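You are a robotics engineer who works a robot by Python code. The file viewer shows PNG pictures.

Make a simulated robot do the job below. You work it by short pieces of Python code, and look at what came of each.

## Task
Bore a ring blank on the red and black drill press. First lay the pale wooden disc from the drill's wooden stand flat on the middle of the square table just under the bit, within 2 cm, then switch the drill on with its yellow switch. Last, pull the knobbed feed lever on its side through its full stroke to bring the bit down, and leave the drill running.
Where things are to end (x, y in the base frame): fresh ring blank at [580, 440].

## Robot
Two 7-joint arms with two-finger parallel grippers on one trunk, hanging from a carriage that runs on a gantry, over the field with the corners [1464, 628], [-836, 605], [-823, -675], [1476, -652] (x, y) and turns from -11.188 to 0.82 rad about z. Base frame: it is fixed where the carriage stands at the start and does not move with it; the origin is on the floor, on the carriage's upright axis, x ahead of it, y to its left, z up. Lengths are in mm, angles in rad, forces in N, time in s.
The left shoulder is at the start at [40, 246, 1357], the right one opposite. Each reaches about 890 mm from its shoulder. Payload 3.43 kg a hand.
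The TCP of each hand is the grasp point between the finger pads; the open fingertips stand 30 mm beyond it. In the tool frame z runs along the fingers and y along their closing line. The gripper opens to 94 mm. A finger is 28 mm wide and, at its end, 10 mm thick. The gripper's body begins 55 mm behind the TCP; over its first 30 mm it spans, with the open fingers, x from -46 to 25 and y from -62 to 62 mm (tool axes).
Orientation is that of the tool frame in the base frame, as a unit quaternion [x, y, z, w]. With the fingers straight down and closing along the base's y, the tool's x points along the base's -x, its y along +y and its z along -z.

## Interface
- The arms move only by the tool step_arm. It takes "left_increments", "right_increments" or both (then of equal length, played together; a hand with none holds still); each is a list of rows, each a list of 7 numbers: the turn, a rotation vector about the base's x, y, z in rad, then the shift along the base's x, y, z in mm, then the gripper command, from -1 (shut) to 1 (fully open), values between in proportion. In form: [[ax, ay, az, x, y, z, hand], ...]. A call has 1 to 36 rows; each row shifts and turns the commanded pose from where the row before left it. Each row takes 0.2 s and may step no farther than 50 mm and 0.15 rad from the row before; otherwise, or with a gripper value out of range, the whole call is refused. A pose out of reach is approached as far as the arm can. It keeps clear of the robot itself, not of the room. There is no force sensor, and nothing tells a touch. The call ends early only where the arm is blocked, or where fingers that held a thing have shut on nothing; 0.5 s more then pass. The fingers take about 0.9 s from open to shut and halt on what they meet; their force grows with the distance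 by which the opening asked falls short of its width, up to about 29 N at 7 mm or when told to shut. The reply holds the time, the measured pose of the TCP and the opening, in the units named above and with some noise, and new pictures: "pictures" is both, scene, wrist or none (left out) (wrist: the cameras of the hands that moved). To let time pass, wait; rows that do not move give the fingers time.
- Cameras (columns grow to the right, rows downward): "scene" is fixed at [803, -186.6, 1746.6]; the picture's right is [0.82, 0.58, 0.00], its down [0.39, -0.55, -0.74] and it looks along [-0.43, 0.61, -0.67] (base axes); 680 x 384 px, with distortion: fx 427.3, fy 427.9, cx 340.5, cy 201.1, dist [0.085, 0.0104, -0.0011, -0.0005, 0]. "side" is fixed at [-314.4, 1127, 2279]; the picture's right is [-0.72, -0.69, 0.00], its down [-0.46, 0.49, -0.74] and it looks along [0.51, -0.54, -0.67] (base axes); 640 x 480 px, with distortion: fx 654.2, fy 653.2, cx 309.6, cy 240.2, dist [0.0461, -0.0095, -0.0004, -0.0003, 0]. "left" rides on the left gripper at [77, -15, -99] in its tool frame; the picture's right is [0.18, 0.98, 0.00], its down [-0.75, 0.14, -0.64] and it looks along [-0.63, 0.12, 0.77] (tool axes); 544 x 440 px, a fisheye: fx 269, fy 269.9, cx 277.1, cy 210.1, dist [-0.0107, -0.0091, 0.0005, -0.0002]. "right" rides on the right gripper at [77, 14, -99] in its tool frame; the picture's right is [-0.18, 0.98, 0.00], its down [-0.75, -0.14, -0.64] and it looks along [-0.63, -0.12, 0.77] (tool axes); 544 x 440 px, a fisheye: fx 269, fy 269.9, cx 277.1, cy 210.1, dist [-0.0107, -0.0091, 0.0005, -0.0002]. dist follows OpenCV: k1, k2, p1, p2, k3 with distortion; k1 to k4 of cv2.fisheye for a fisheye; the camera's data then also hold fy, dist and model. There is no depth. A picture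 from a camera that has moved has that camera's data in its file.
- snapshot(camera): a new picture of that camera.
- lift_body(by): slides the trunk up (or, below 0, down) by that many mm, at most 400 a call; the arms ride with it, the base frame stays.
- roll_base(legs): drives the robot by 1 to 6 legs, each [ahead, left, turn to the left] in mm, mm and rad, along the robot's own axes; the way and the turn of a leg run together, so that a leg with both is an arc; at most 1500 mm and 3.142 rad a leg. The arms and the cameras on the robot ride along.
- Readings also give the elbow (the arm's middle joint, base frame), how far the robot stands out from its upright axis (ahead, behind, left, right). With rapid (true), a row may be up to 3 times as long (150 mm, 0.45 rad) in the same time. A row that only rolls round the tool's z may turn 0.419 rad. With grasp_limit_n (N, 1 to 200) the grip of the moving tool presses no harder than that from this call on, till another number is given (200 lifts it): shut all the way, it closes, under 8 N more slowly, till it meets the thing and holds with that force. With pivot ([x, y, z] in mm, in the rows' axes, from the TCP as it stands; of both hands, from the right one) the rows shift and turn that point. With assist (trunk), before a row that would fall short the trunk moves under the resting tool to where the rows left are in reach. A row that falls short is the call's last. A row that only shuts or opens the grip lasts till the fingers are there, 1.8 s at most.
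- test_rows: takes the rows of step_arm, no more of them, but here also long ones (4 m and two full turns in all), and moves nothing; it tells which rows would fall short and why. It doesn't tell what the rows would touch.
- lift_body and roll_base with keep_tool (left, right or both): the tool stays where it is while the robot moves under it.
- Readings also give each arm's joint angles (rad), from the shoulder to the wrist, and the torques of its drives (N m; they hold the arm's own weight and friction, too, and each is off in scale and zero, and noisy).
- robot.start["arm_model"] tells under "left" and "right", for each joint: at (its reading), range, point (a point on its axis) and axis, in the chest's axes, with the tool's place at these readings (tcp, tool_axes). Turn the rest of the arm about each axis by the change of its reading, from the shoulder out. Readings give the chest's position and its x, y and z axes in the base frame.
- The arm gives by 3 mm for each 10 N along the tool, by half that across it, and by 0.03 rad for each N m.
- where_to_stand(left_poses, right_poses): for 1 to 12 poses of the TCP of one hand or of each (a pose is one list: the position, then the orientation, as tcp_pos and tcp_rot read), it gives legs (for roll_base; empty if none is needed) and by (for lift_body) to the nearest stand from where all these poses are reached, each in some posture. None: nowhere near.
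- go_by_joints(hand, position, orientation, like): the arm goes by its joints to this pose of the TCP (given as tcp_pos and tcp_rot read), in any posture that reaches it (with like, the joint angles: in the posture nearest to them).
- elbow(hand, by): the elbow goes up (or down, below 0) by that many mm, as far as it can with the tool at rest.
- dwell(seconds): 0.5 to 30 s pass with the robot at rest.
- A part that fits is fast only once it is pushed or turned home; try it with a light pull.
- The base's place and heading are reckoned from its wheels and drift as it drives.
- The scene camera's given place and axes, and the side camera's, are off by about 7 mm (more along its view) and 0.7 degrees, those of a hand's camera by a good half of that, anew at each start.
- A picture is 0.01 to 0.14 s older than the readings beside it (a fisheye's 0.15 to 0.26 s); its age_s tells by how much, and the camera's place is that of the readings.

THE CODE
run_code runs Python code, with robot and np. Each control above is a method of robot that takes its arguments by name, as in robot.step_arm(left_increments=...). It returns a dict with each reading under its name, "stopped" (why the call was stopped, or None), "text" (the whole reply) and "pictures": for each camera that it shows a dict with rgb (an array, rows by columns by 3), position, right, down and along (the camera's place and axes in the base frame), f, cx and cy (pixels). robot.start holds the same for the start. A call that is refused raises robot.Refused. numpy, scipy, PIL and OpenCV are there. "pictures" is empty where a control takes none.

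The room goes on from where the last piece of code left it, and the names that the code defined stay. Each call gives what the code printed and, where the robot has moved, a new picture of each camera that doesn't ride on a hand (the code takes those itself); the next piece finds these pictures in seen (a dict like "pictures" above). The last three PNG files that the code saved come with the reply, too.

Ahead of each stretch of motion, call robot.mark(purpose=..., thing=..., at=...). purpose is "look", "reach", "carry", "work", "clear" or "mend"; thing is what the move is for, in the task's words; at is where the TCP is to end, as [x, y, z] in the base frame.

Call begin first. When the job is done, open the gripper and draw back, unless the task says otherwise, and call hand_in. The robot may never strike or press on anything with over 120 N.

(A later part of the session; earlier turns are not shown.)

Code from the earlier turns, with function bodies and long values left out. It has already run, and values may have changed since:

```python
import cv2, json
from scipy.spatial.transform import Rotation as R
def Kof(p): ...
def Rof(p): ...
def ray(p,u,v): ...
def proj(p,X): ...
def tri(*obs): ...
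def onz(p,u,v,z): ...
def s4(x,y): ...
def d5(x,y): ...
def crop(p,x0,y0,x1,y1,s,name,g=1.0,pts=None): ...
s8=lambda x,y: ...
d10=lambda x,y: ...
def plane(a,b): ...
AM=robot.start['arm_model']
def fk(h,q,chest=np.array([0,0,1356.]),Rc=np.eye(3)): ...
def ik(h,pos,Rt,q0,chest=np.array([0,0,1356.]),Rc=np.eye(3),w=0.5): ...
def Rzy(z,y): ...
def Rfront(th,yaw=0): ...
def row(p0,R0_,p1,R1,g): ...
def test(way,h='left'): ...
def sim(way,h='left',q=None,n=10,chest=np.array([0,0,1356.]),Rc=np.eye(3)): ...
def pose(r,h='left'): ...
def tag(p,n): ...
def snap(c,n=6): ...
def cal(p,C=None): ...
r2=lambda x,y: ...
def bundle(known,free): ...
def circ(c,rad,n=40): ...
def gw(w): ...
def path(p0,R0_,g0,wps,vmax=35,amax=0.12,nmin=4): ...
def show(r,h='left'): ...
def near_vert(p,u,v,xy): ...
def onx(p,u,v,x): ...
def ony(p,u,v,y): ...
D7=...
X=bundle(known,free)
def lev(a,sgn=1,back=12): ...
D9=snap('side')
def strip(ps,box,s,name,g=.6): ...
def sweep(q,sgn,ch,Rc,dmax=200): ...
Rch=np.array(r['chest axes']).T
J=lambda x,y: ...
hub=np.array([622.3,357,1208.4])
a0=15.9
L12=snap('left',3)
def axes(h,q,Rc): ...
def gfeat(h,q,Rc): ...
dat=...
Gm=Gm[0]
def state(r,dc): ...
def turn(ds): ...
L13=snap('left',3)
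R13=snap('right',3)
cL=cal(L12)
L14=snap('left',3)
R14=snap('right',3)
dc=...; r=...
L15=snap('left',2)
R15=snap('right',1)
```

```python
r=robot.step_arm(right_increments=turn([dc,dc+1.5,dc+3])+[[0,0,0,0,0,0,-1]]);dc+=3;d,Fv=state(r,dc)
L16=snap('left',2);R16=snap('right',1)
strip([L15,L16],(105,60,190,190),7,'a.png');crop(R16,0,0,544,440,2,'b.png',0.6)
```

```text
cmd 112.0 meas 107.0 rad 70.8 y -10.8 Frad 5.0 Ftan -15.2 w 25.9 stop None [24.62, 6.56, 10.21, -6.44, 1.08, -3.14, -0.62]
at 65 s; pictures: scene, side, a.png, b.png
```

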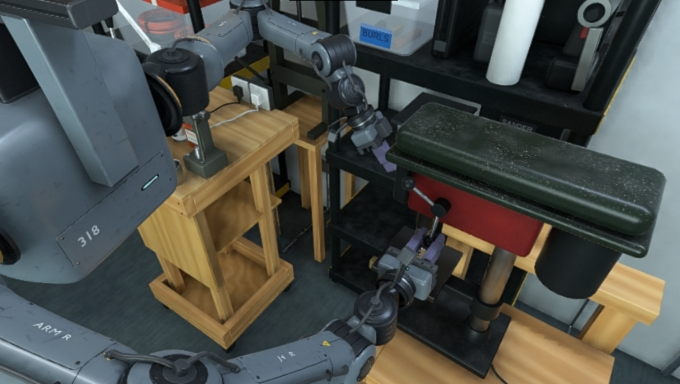

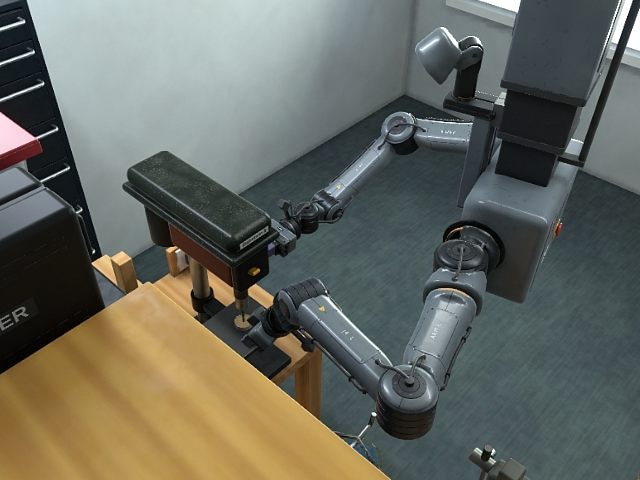

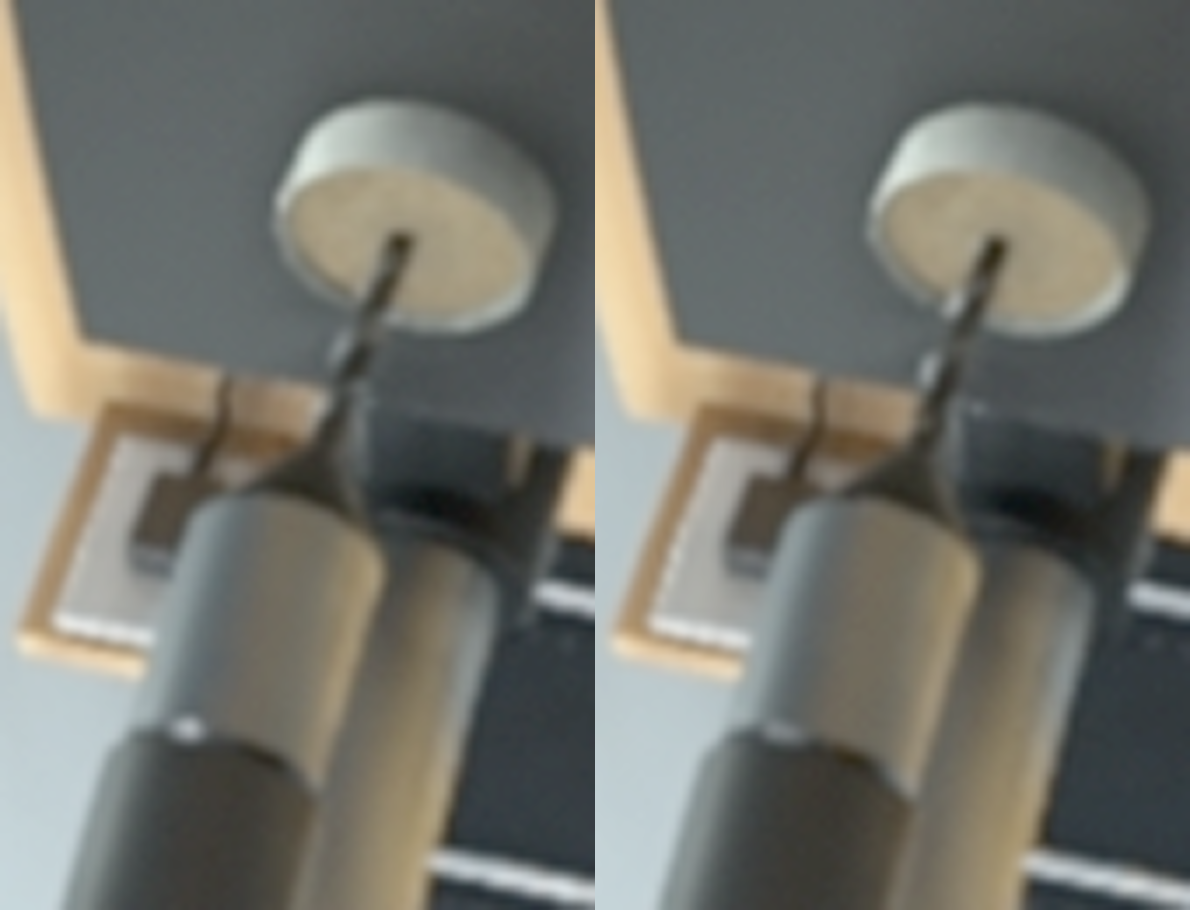

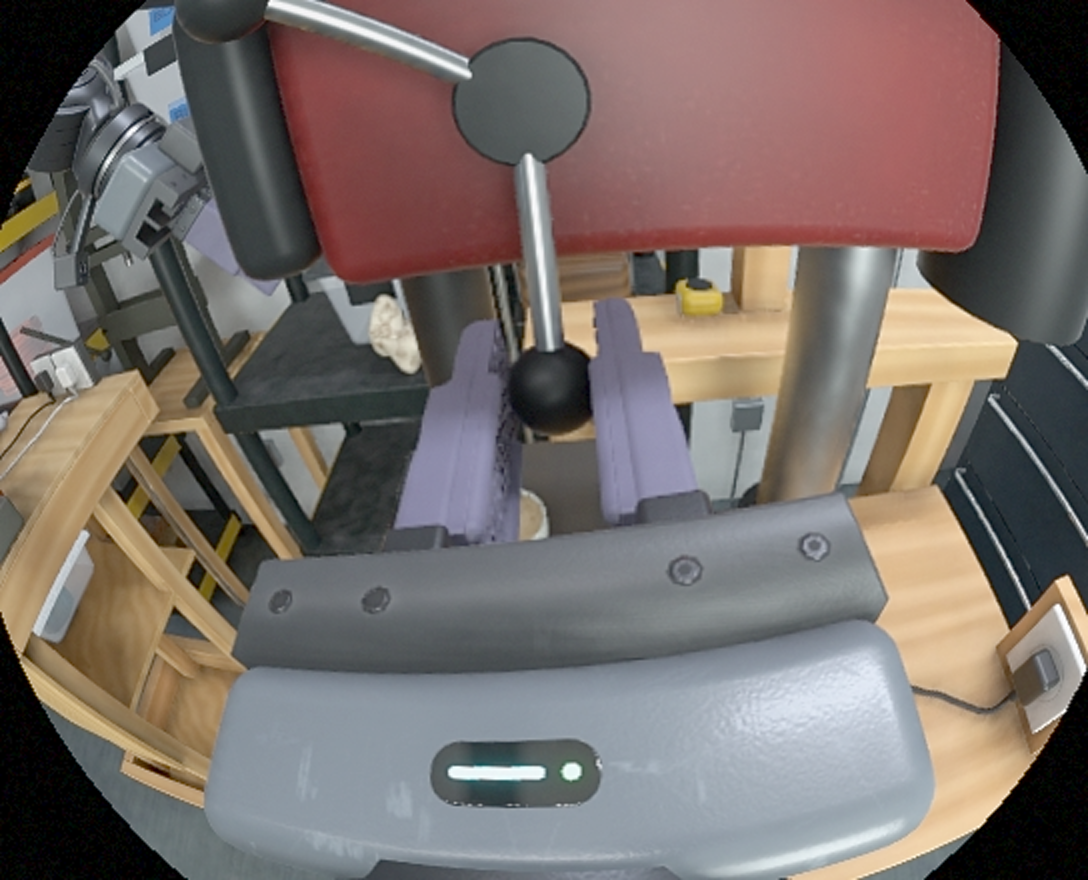

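```python
L17=snap('left',2);R17=snap('right',1)
def g(p,b): return cv2.cvtColor(p['rgb'][b[1]:b[3],b[0]:b[2]],cv2.COLOR_RGB2GRAY).astype(np.float32)
creep=cv2.phaseCorrelate(g(L16,(115,125,165,185)),g(L17,(115,125,165,185)))[0];print('creep px',creep,R17['position']-R16['position'])
if abs(creep[1])<0.6:
    robot.mark(purpose='clear',thing='knobbed feed lever',at=[553,255,1228])
    r=robot.step_arm(right_increments=turn([dc,109,106.5])+[[0,0,0,0,0,0,gw(37)]]);dc=106.5;d,Fv=state(r,dc)
    L18=snap('left',2);R18=snap('right',2)
    strip([L17,L18],(105,60,190,190),7,'a.png');crop(R18,130,0,400,280,3,'b.png',0.6)
```

```text
creep px (0.040914257014968314, -0.05863607808032256) [-0.1  0.  -0.1]
cmd 106.5 meas 105.7 rad 71.0 y -12.1 Frad 0.3 Ftan -5.2 w 38.0 stop None [23.14, 1.56, 11.14, -1.65, 2.21, -1.08, -0.16]
at 69 s; pictures: scene, side, a.png, b.png
```

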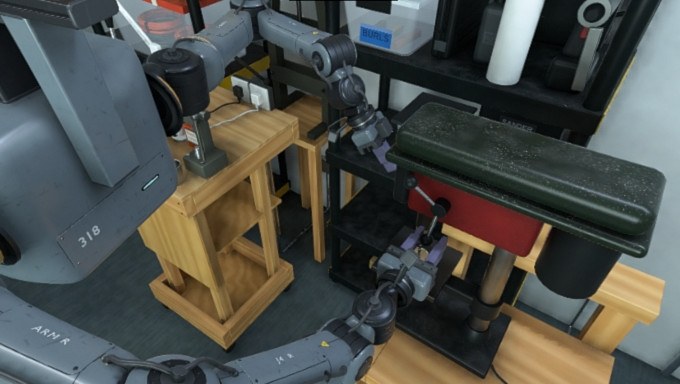

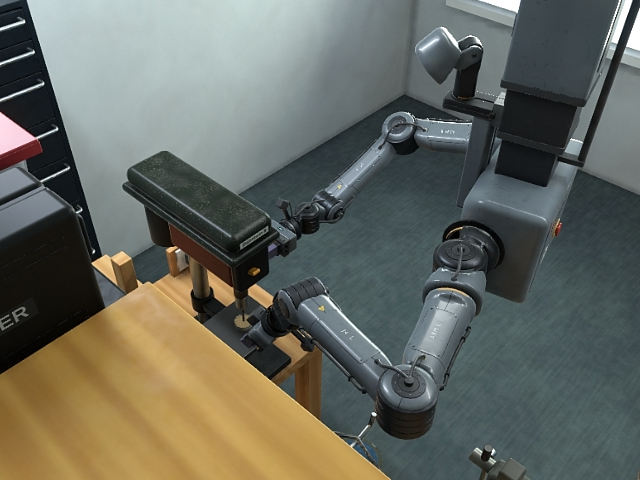

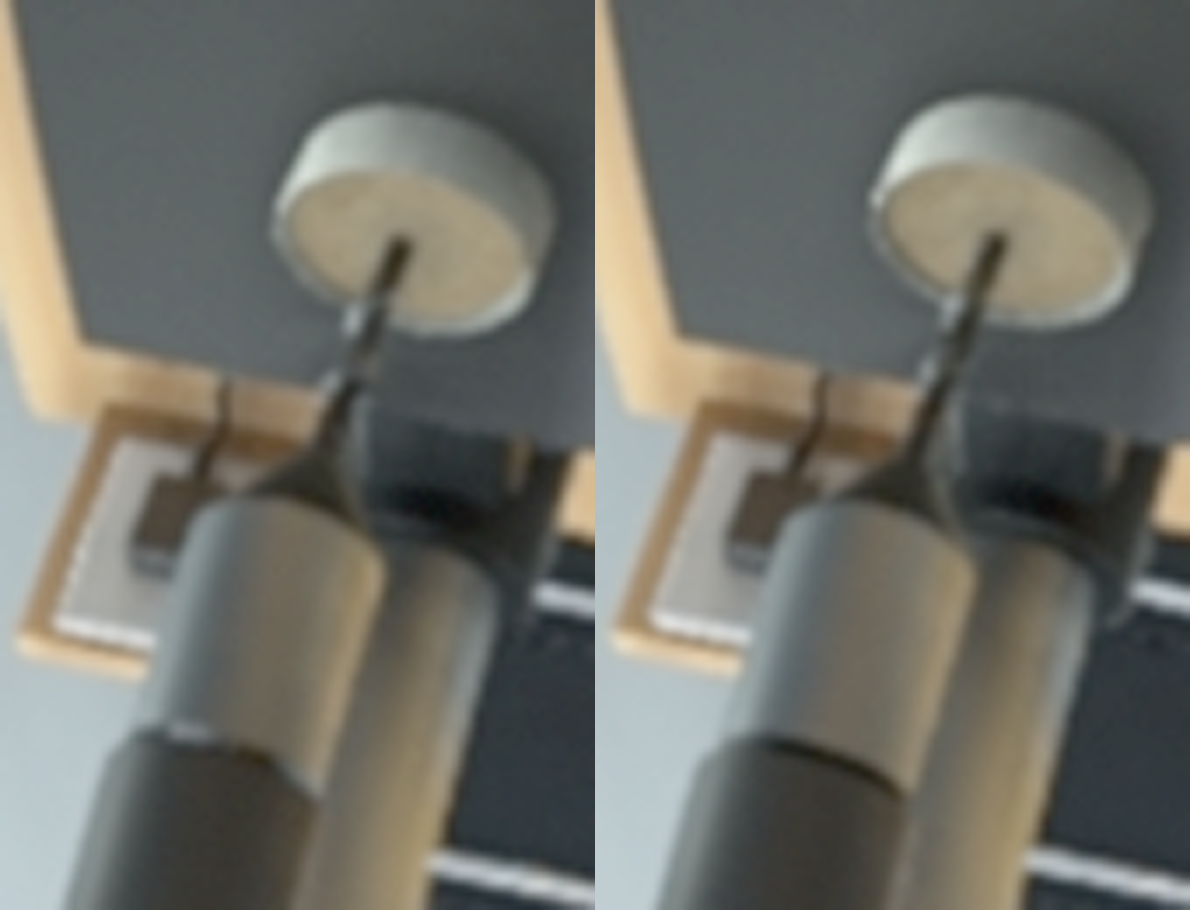

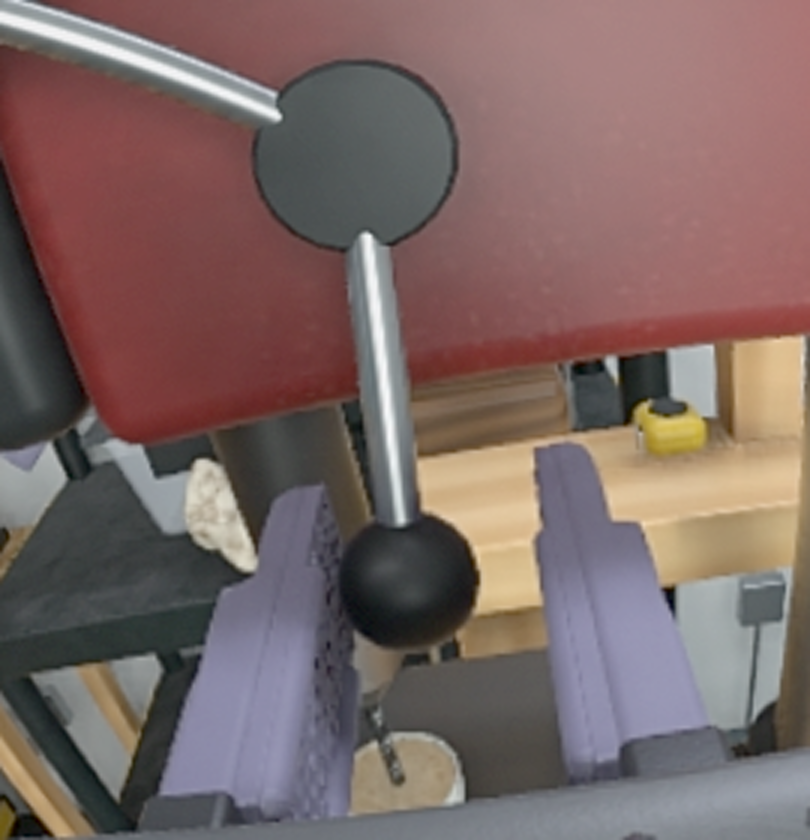

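```python
v=np.array([3,6]+[8]*11+[6,4,2.]);ds=dc-np.r_[0,np.cumsum(v)]/v.sum()*dc
rows=[x[:6]+[gw(37)] for x in turn(list(ds))]
rows+=[[0,0,0,0,-dy,0,g_] for dy,g_ in((8,gw(37)),(18,gw(42)),(24,gw(65)),(22,1),(14,1),(6,1))]
t=robot.test_rows(right_increments=rows);print(t['text'])
if 'short' not in t['text']:
    lrows=[[0,0,0,0,0,0,-1]]*(len(rows)-6)+[[0,0,0,0,0,0,1]]*6
    r=robot.step_arm(right_increments=rows);show(r,'right')
Ls=[snap('left',1) for _ in range(4)];R19=snap('right',3);D19=snap('side');S19=snap('scene')
strip(Ls,(115,65,190,190),4,'a.png');crop(R19,0,0,544,440,2,'b.png',0.6);strip([D7,D9,D19],(228,255,272,335),9,'c.png')
```

```text
every row is in reach
stopped None t 75.6 chest [131.8, 1.5, 1356.5]
  tcp_pos [553.3, 252.0, 1229.5]
  tcp_rot [0.7, -0.102, -0.099, -0.7]
  width 94.0
  joint angles [1.272, 0.543, -1.62, 1.929, 0.119, -0.056, -0.024]
  joint torques [19.27, -1.3, 12.29, 3.49, 2.33, 0.16, -0.18]
  elbow [550.7, -298.6, 1265.5]
at 77 s; pictures: scene, side, a.png, b.png, c.png
```

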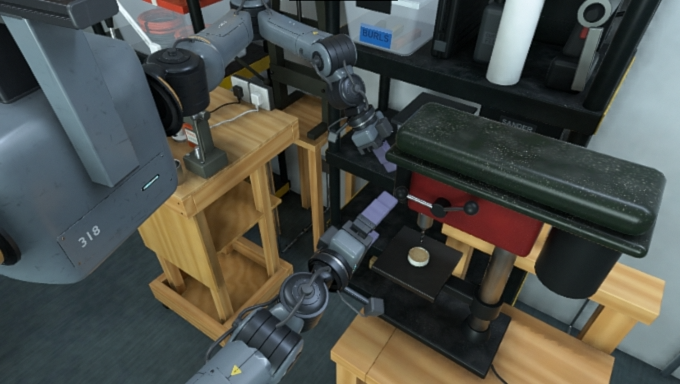

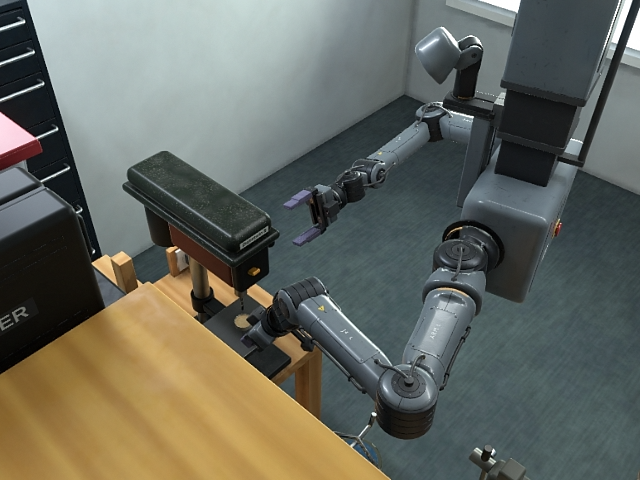

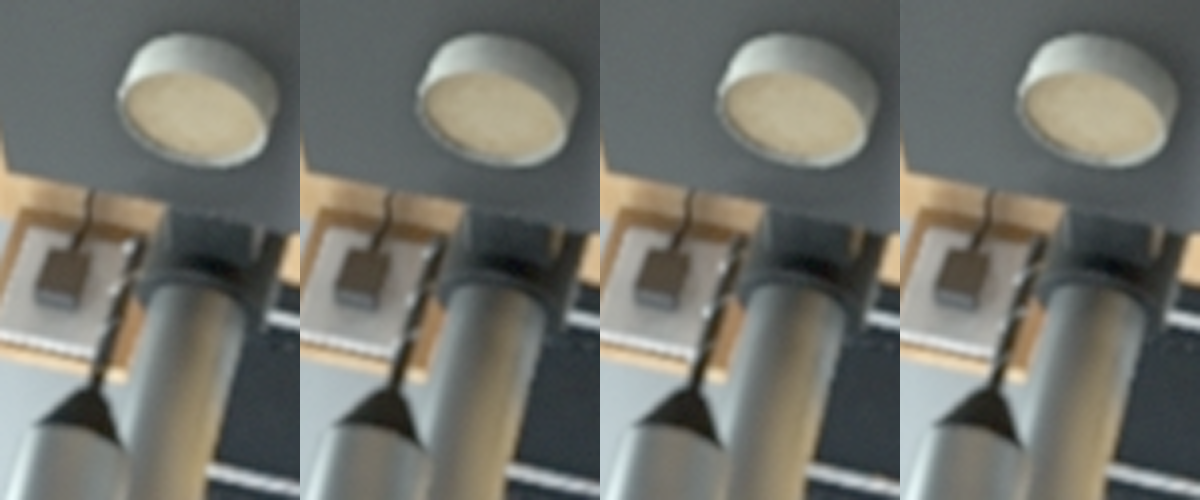

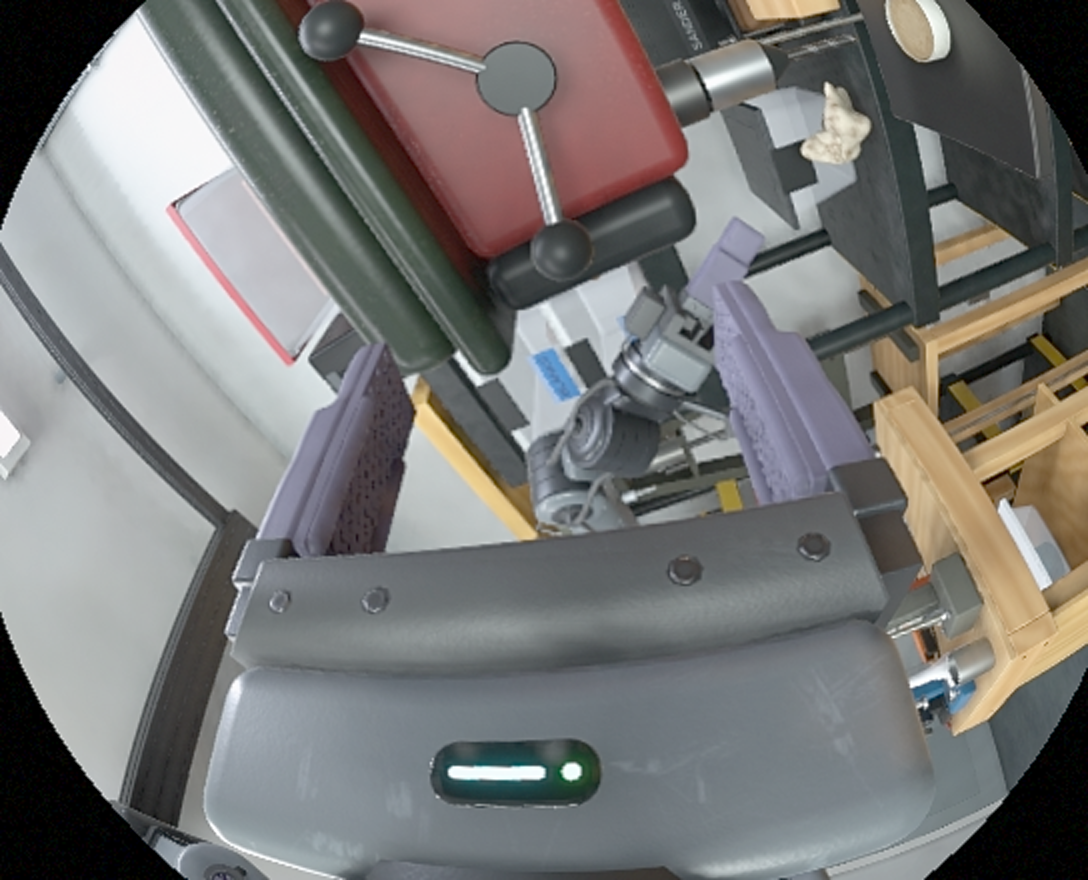

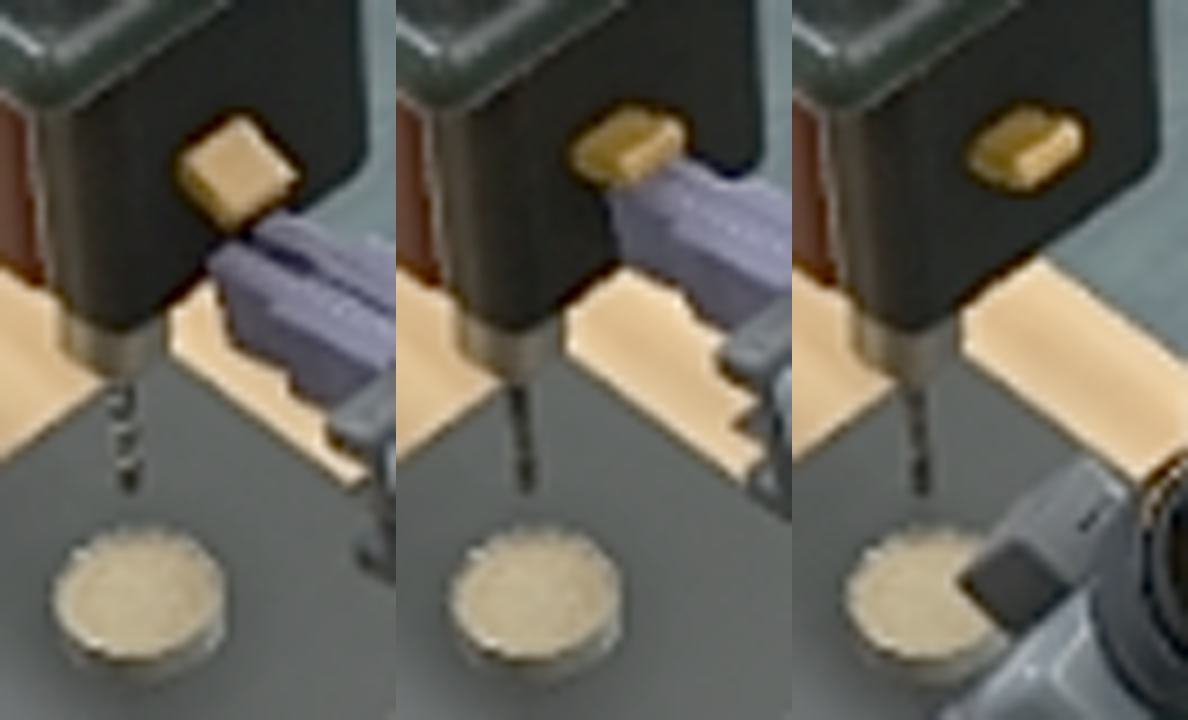

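```python
robot.mark(purpose='clear',thing='yellow switch',at=[round(v) for v in r['left_tcp_pos']])
r=robot.step_arm(left_increments=[[0,0,0,0,0,0,1]]);show(r)
print('disc',tri((cal(Ls[0]),115+196/4-.4,65+115/4-.4),(cal(R19),909/2,30/2)))
print('table middle',np.mean([X[k] for k in('tf-','tf+','tb-','tb+')],0))
```

```text
stopped None t 78.7 chest [131.9, 1.5, 1356.5]
  tcp_pos [421.8, 539.3, 1134.7]
  tcp_rot [-0.117, 0.946, 0.036, 0.3]
  width 93.6
  joint angles [1.478, 1.752, -1.489, 2.278, -1.004, -0.286, 2.016]
  joint torques [5.97, 1.47, 9.13, 0.17, 1.18, -0.35, 0.08]
  elbow [-4.0, 571.4, 1365.7]
disc (array([573.359, 442.586, 987.29 ]), [0.7, 0.7])
table middle [576.546 437.872 972.052]
at 79 s; pictures: scene, side
```

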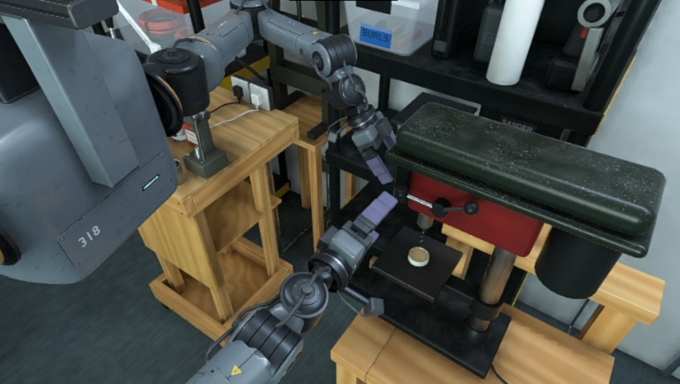

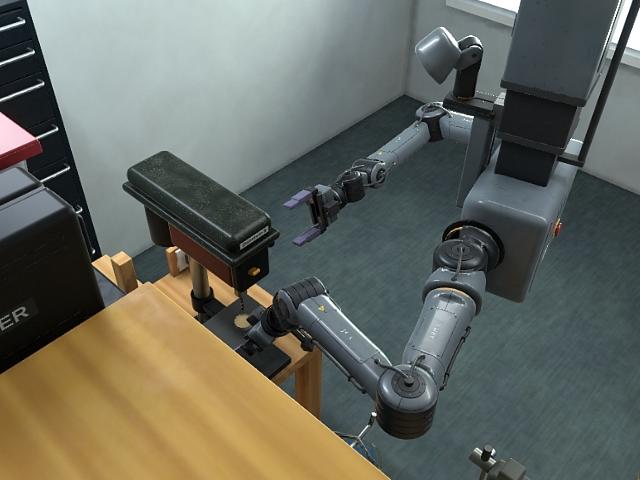

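Request:
hand_in()

```text
Handed in.
```

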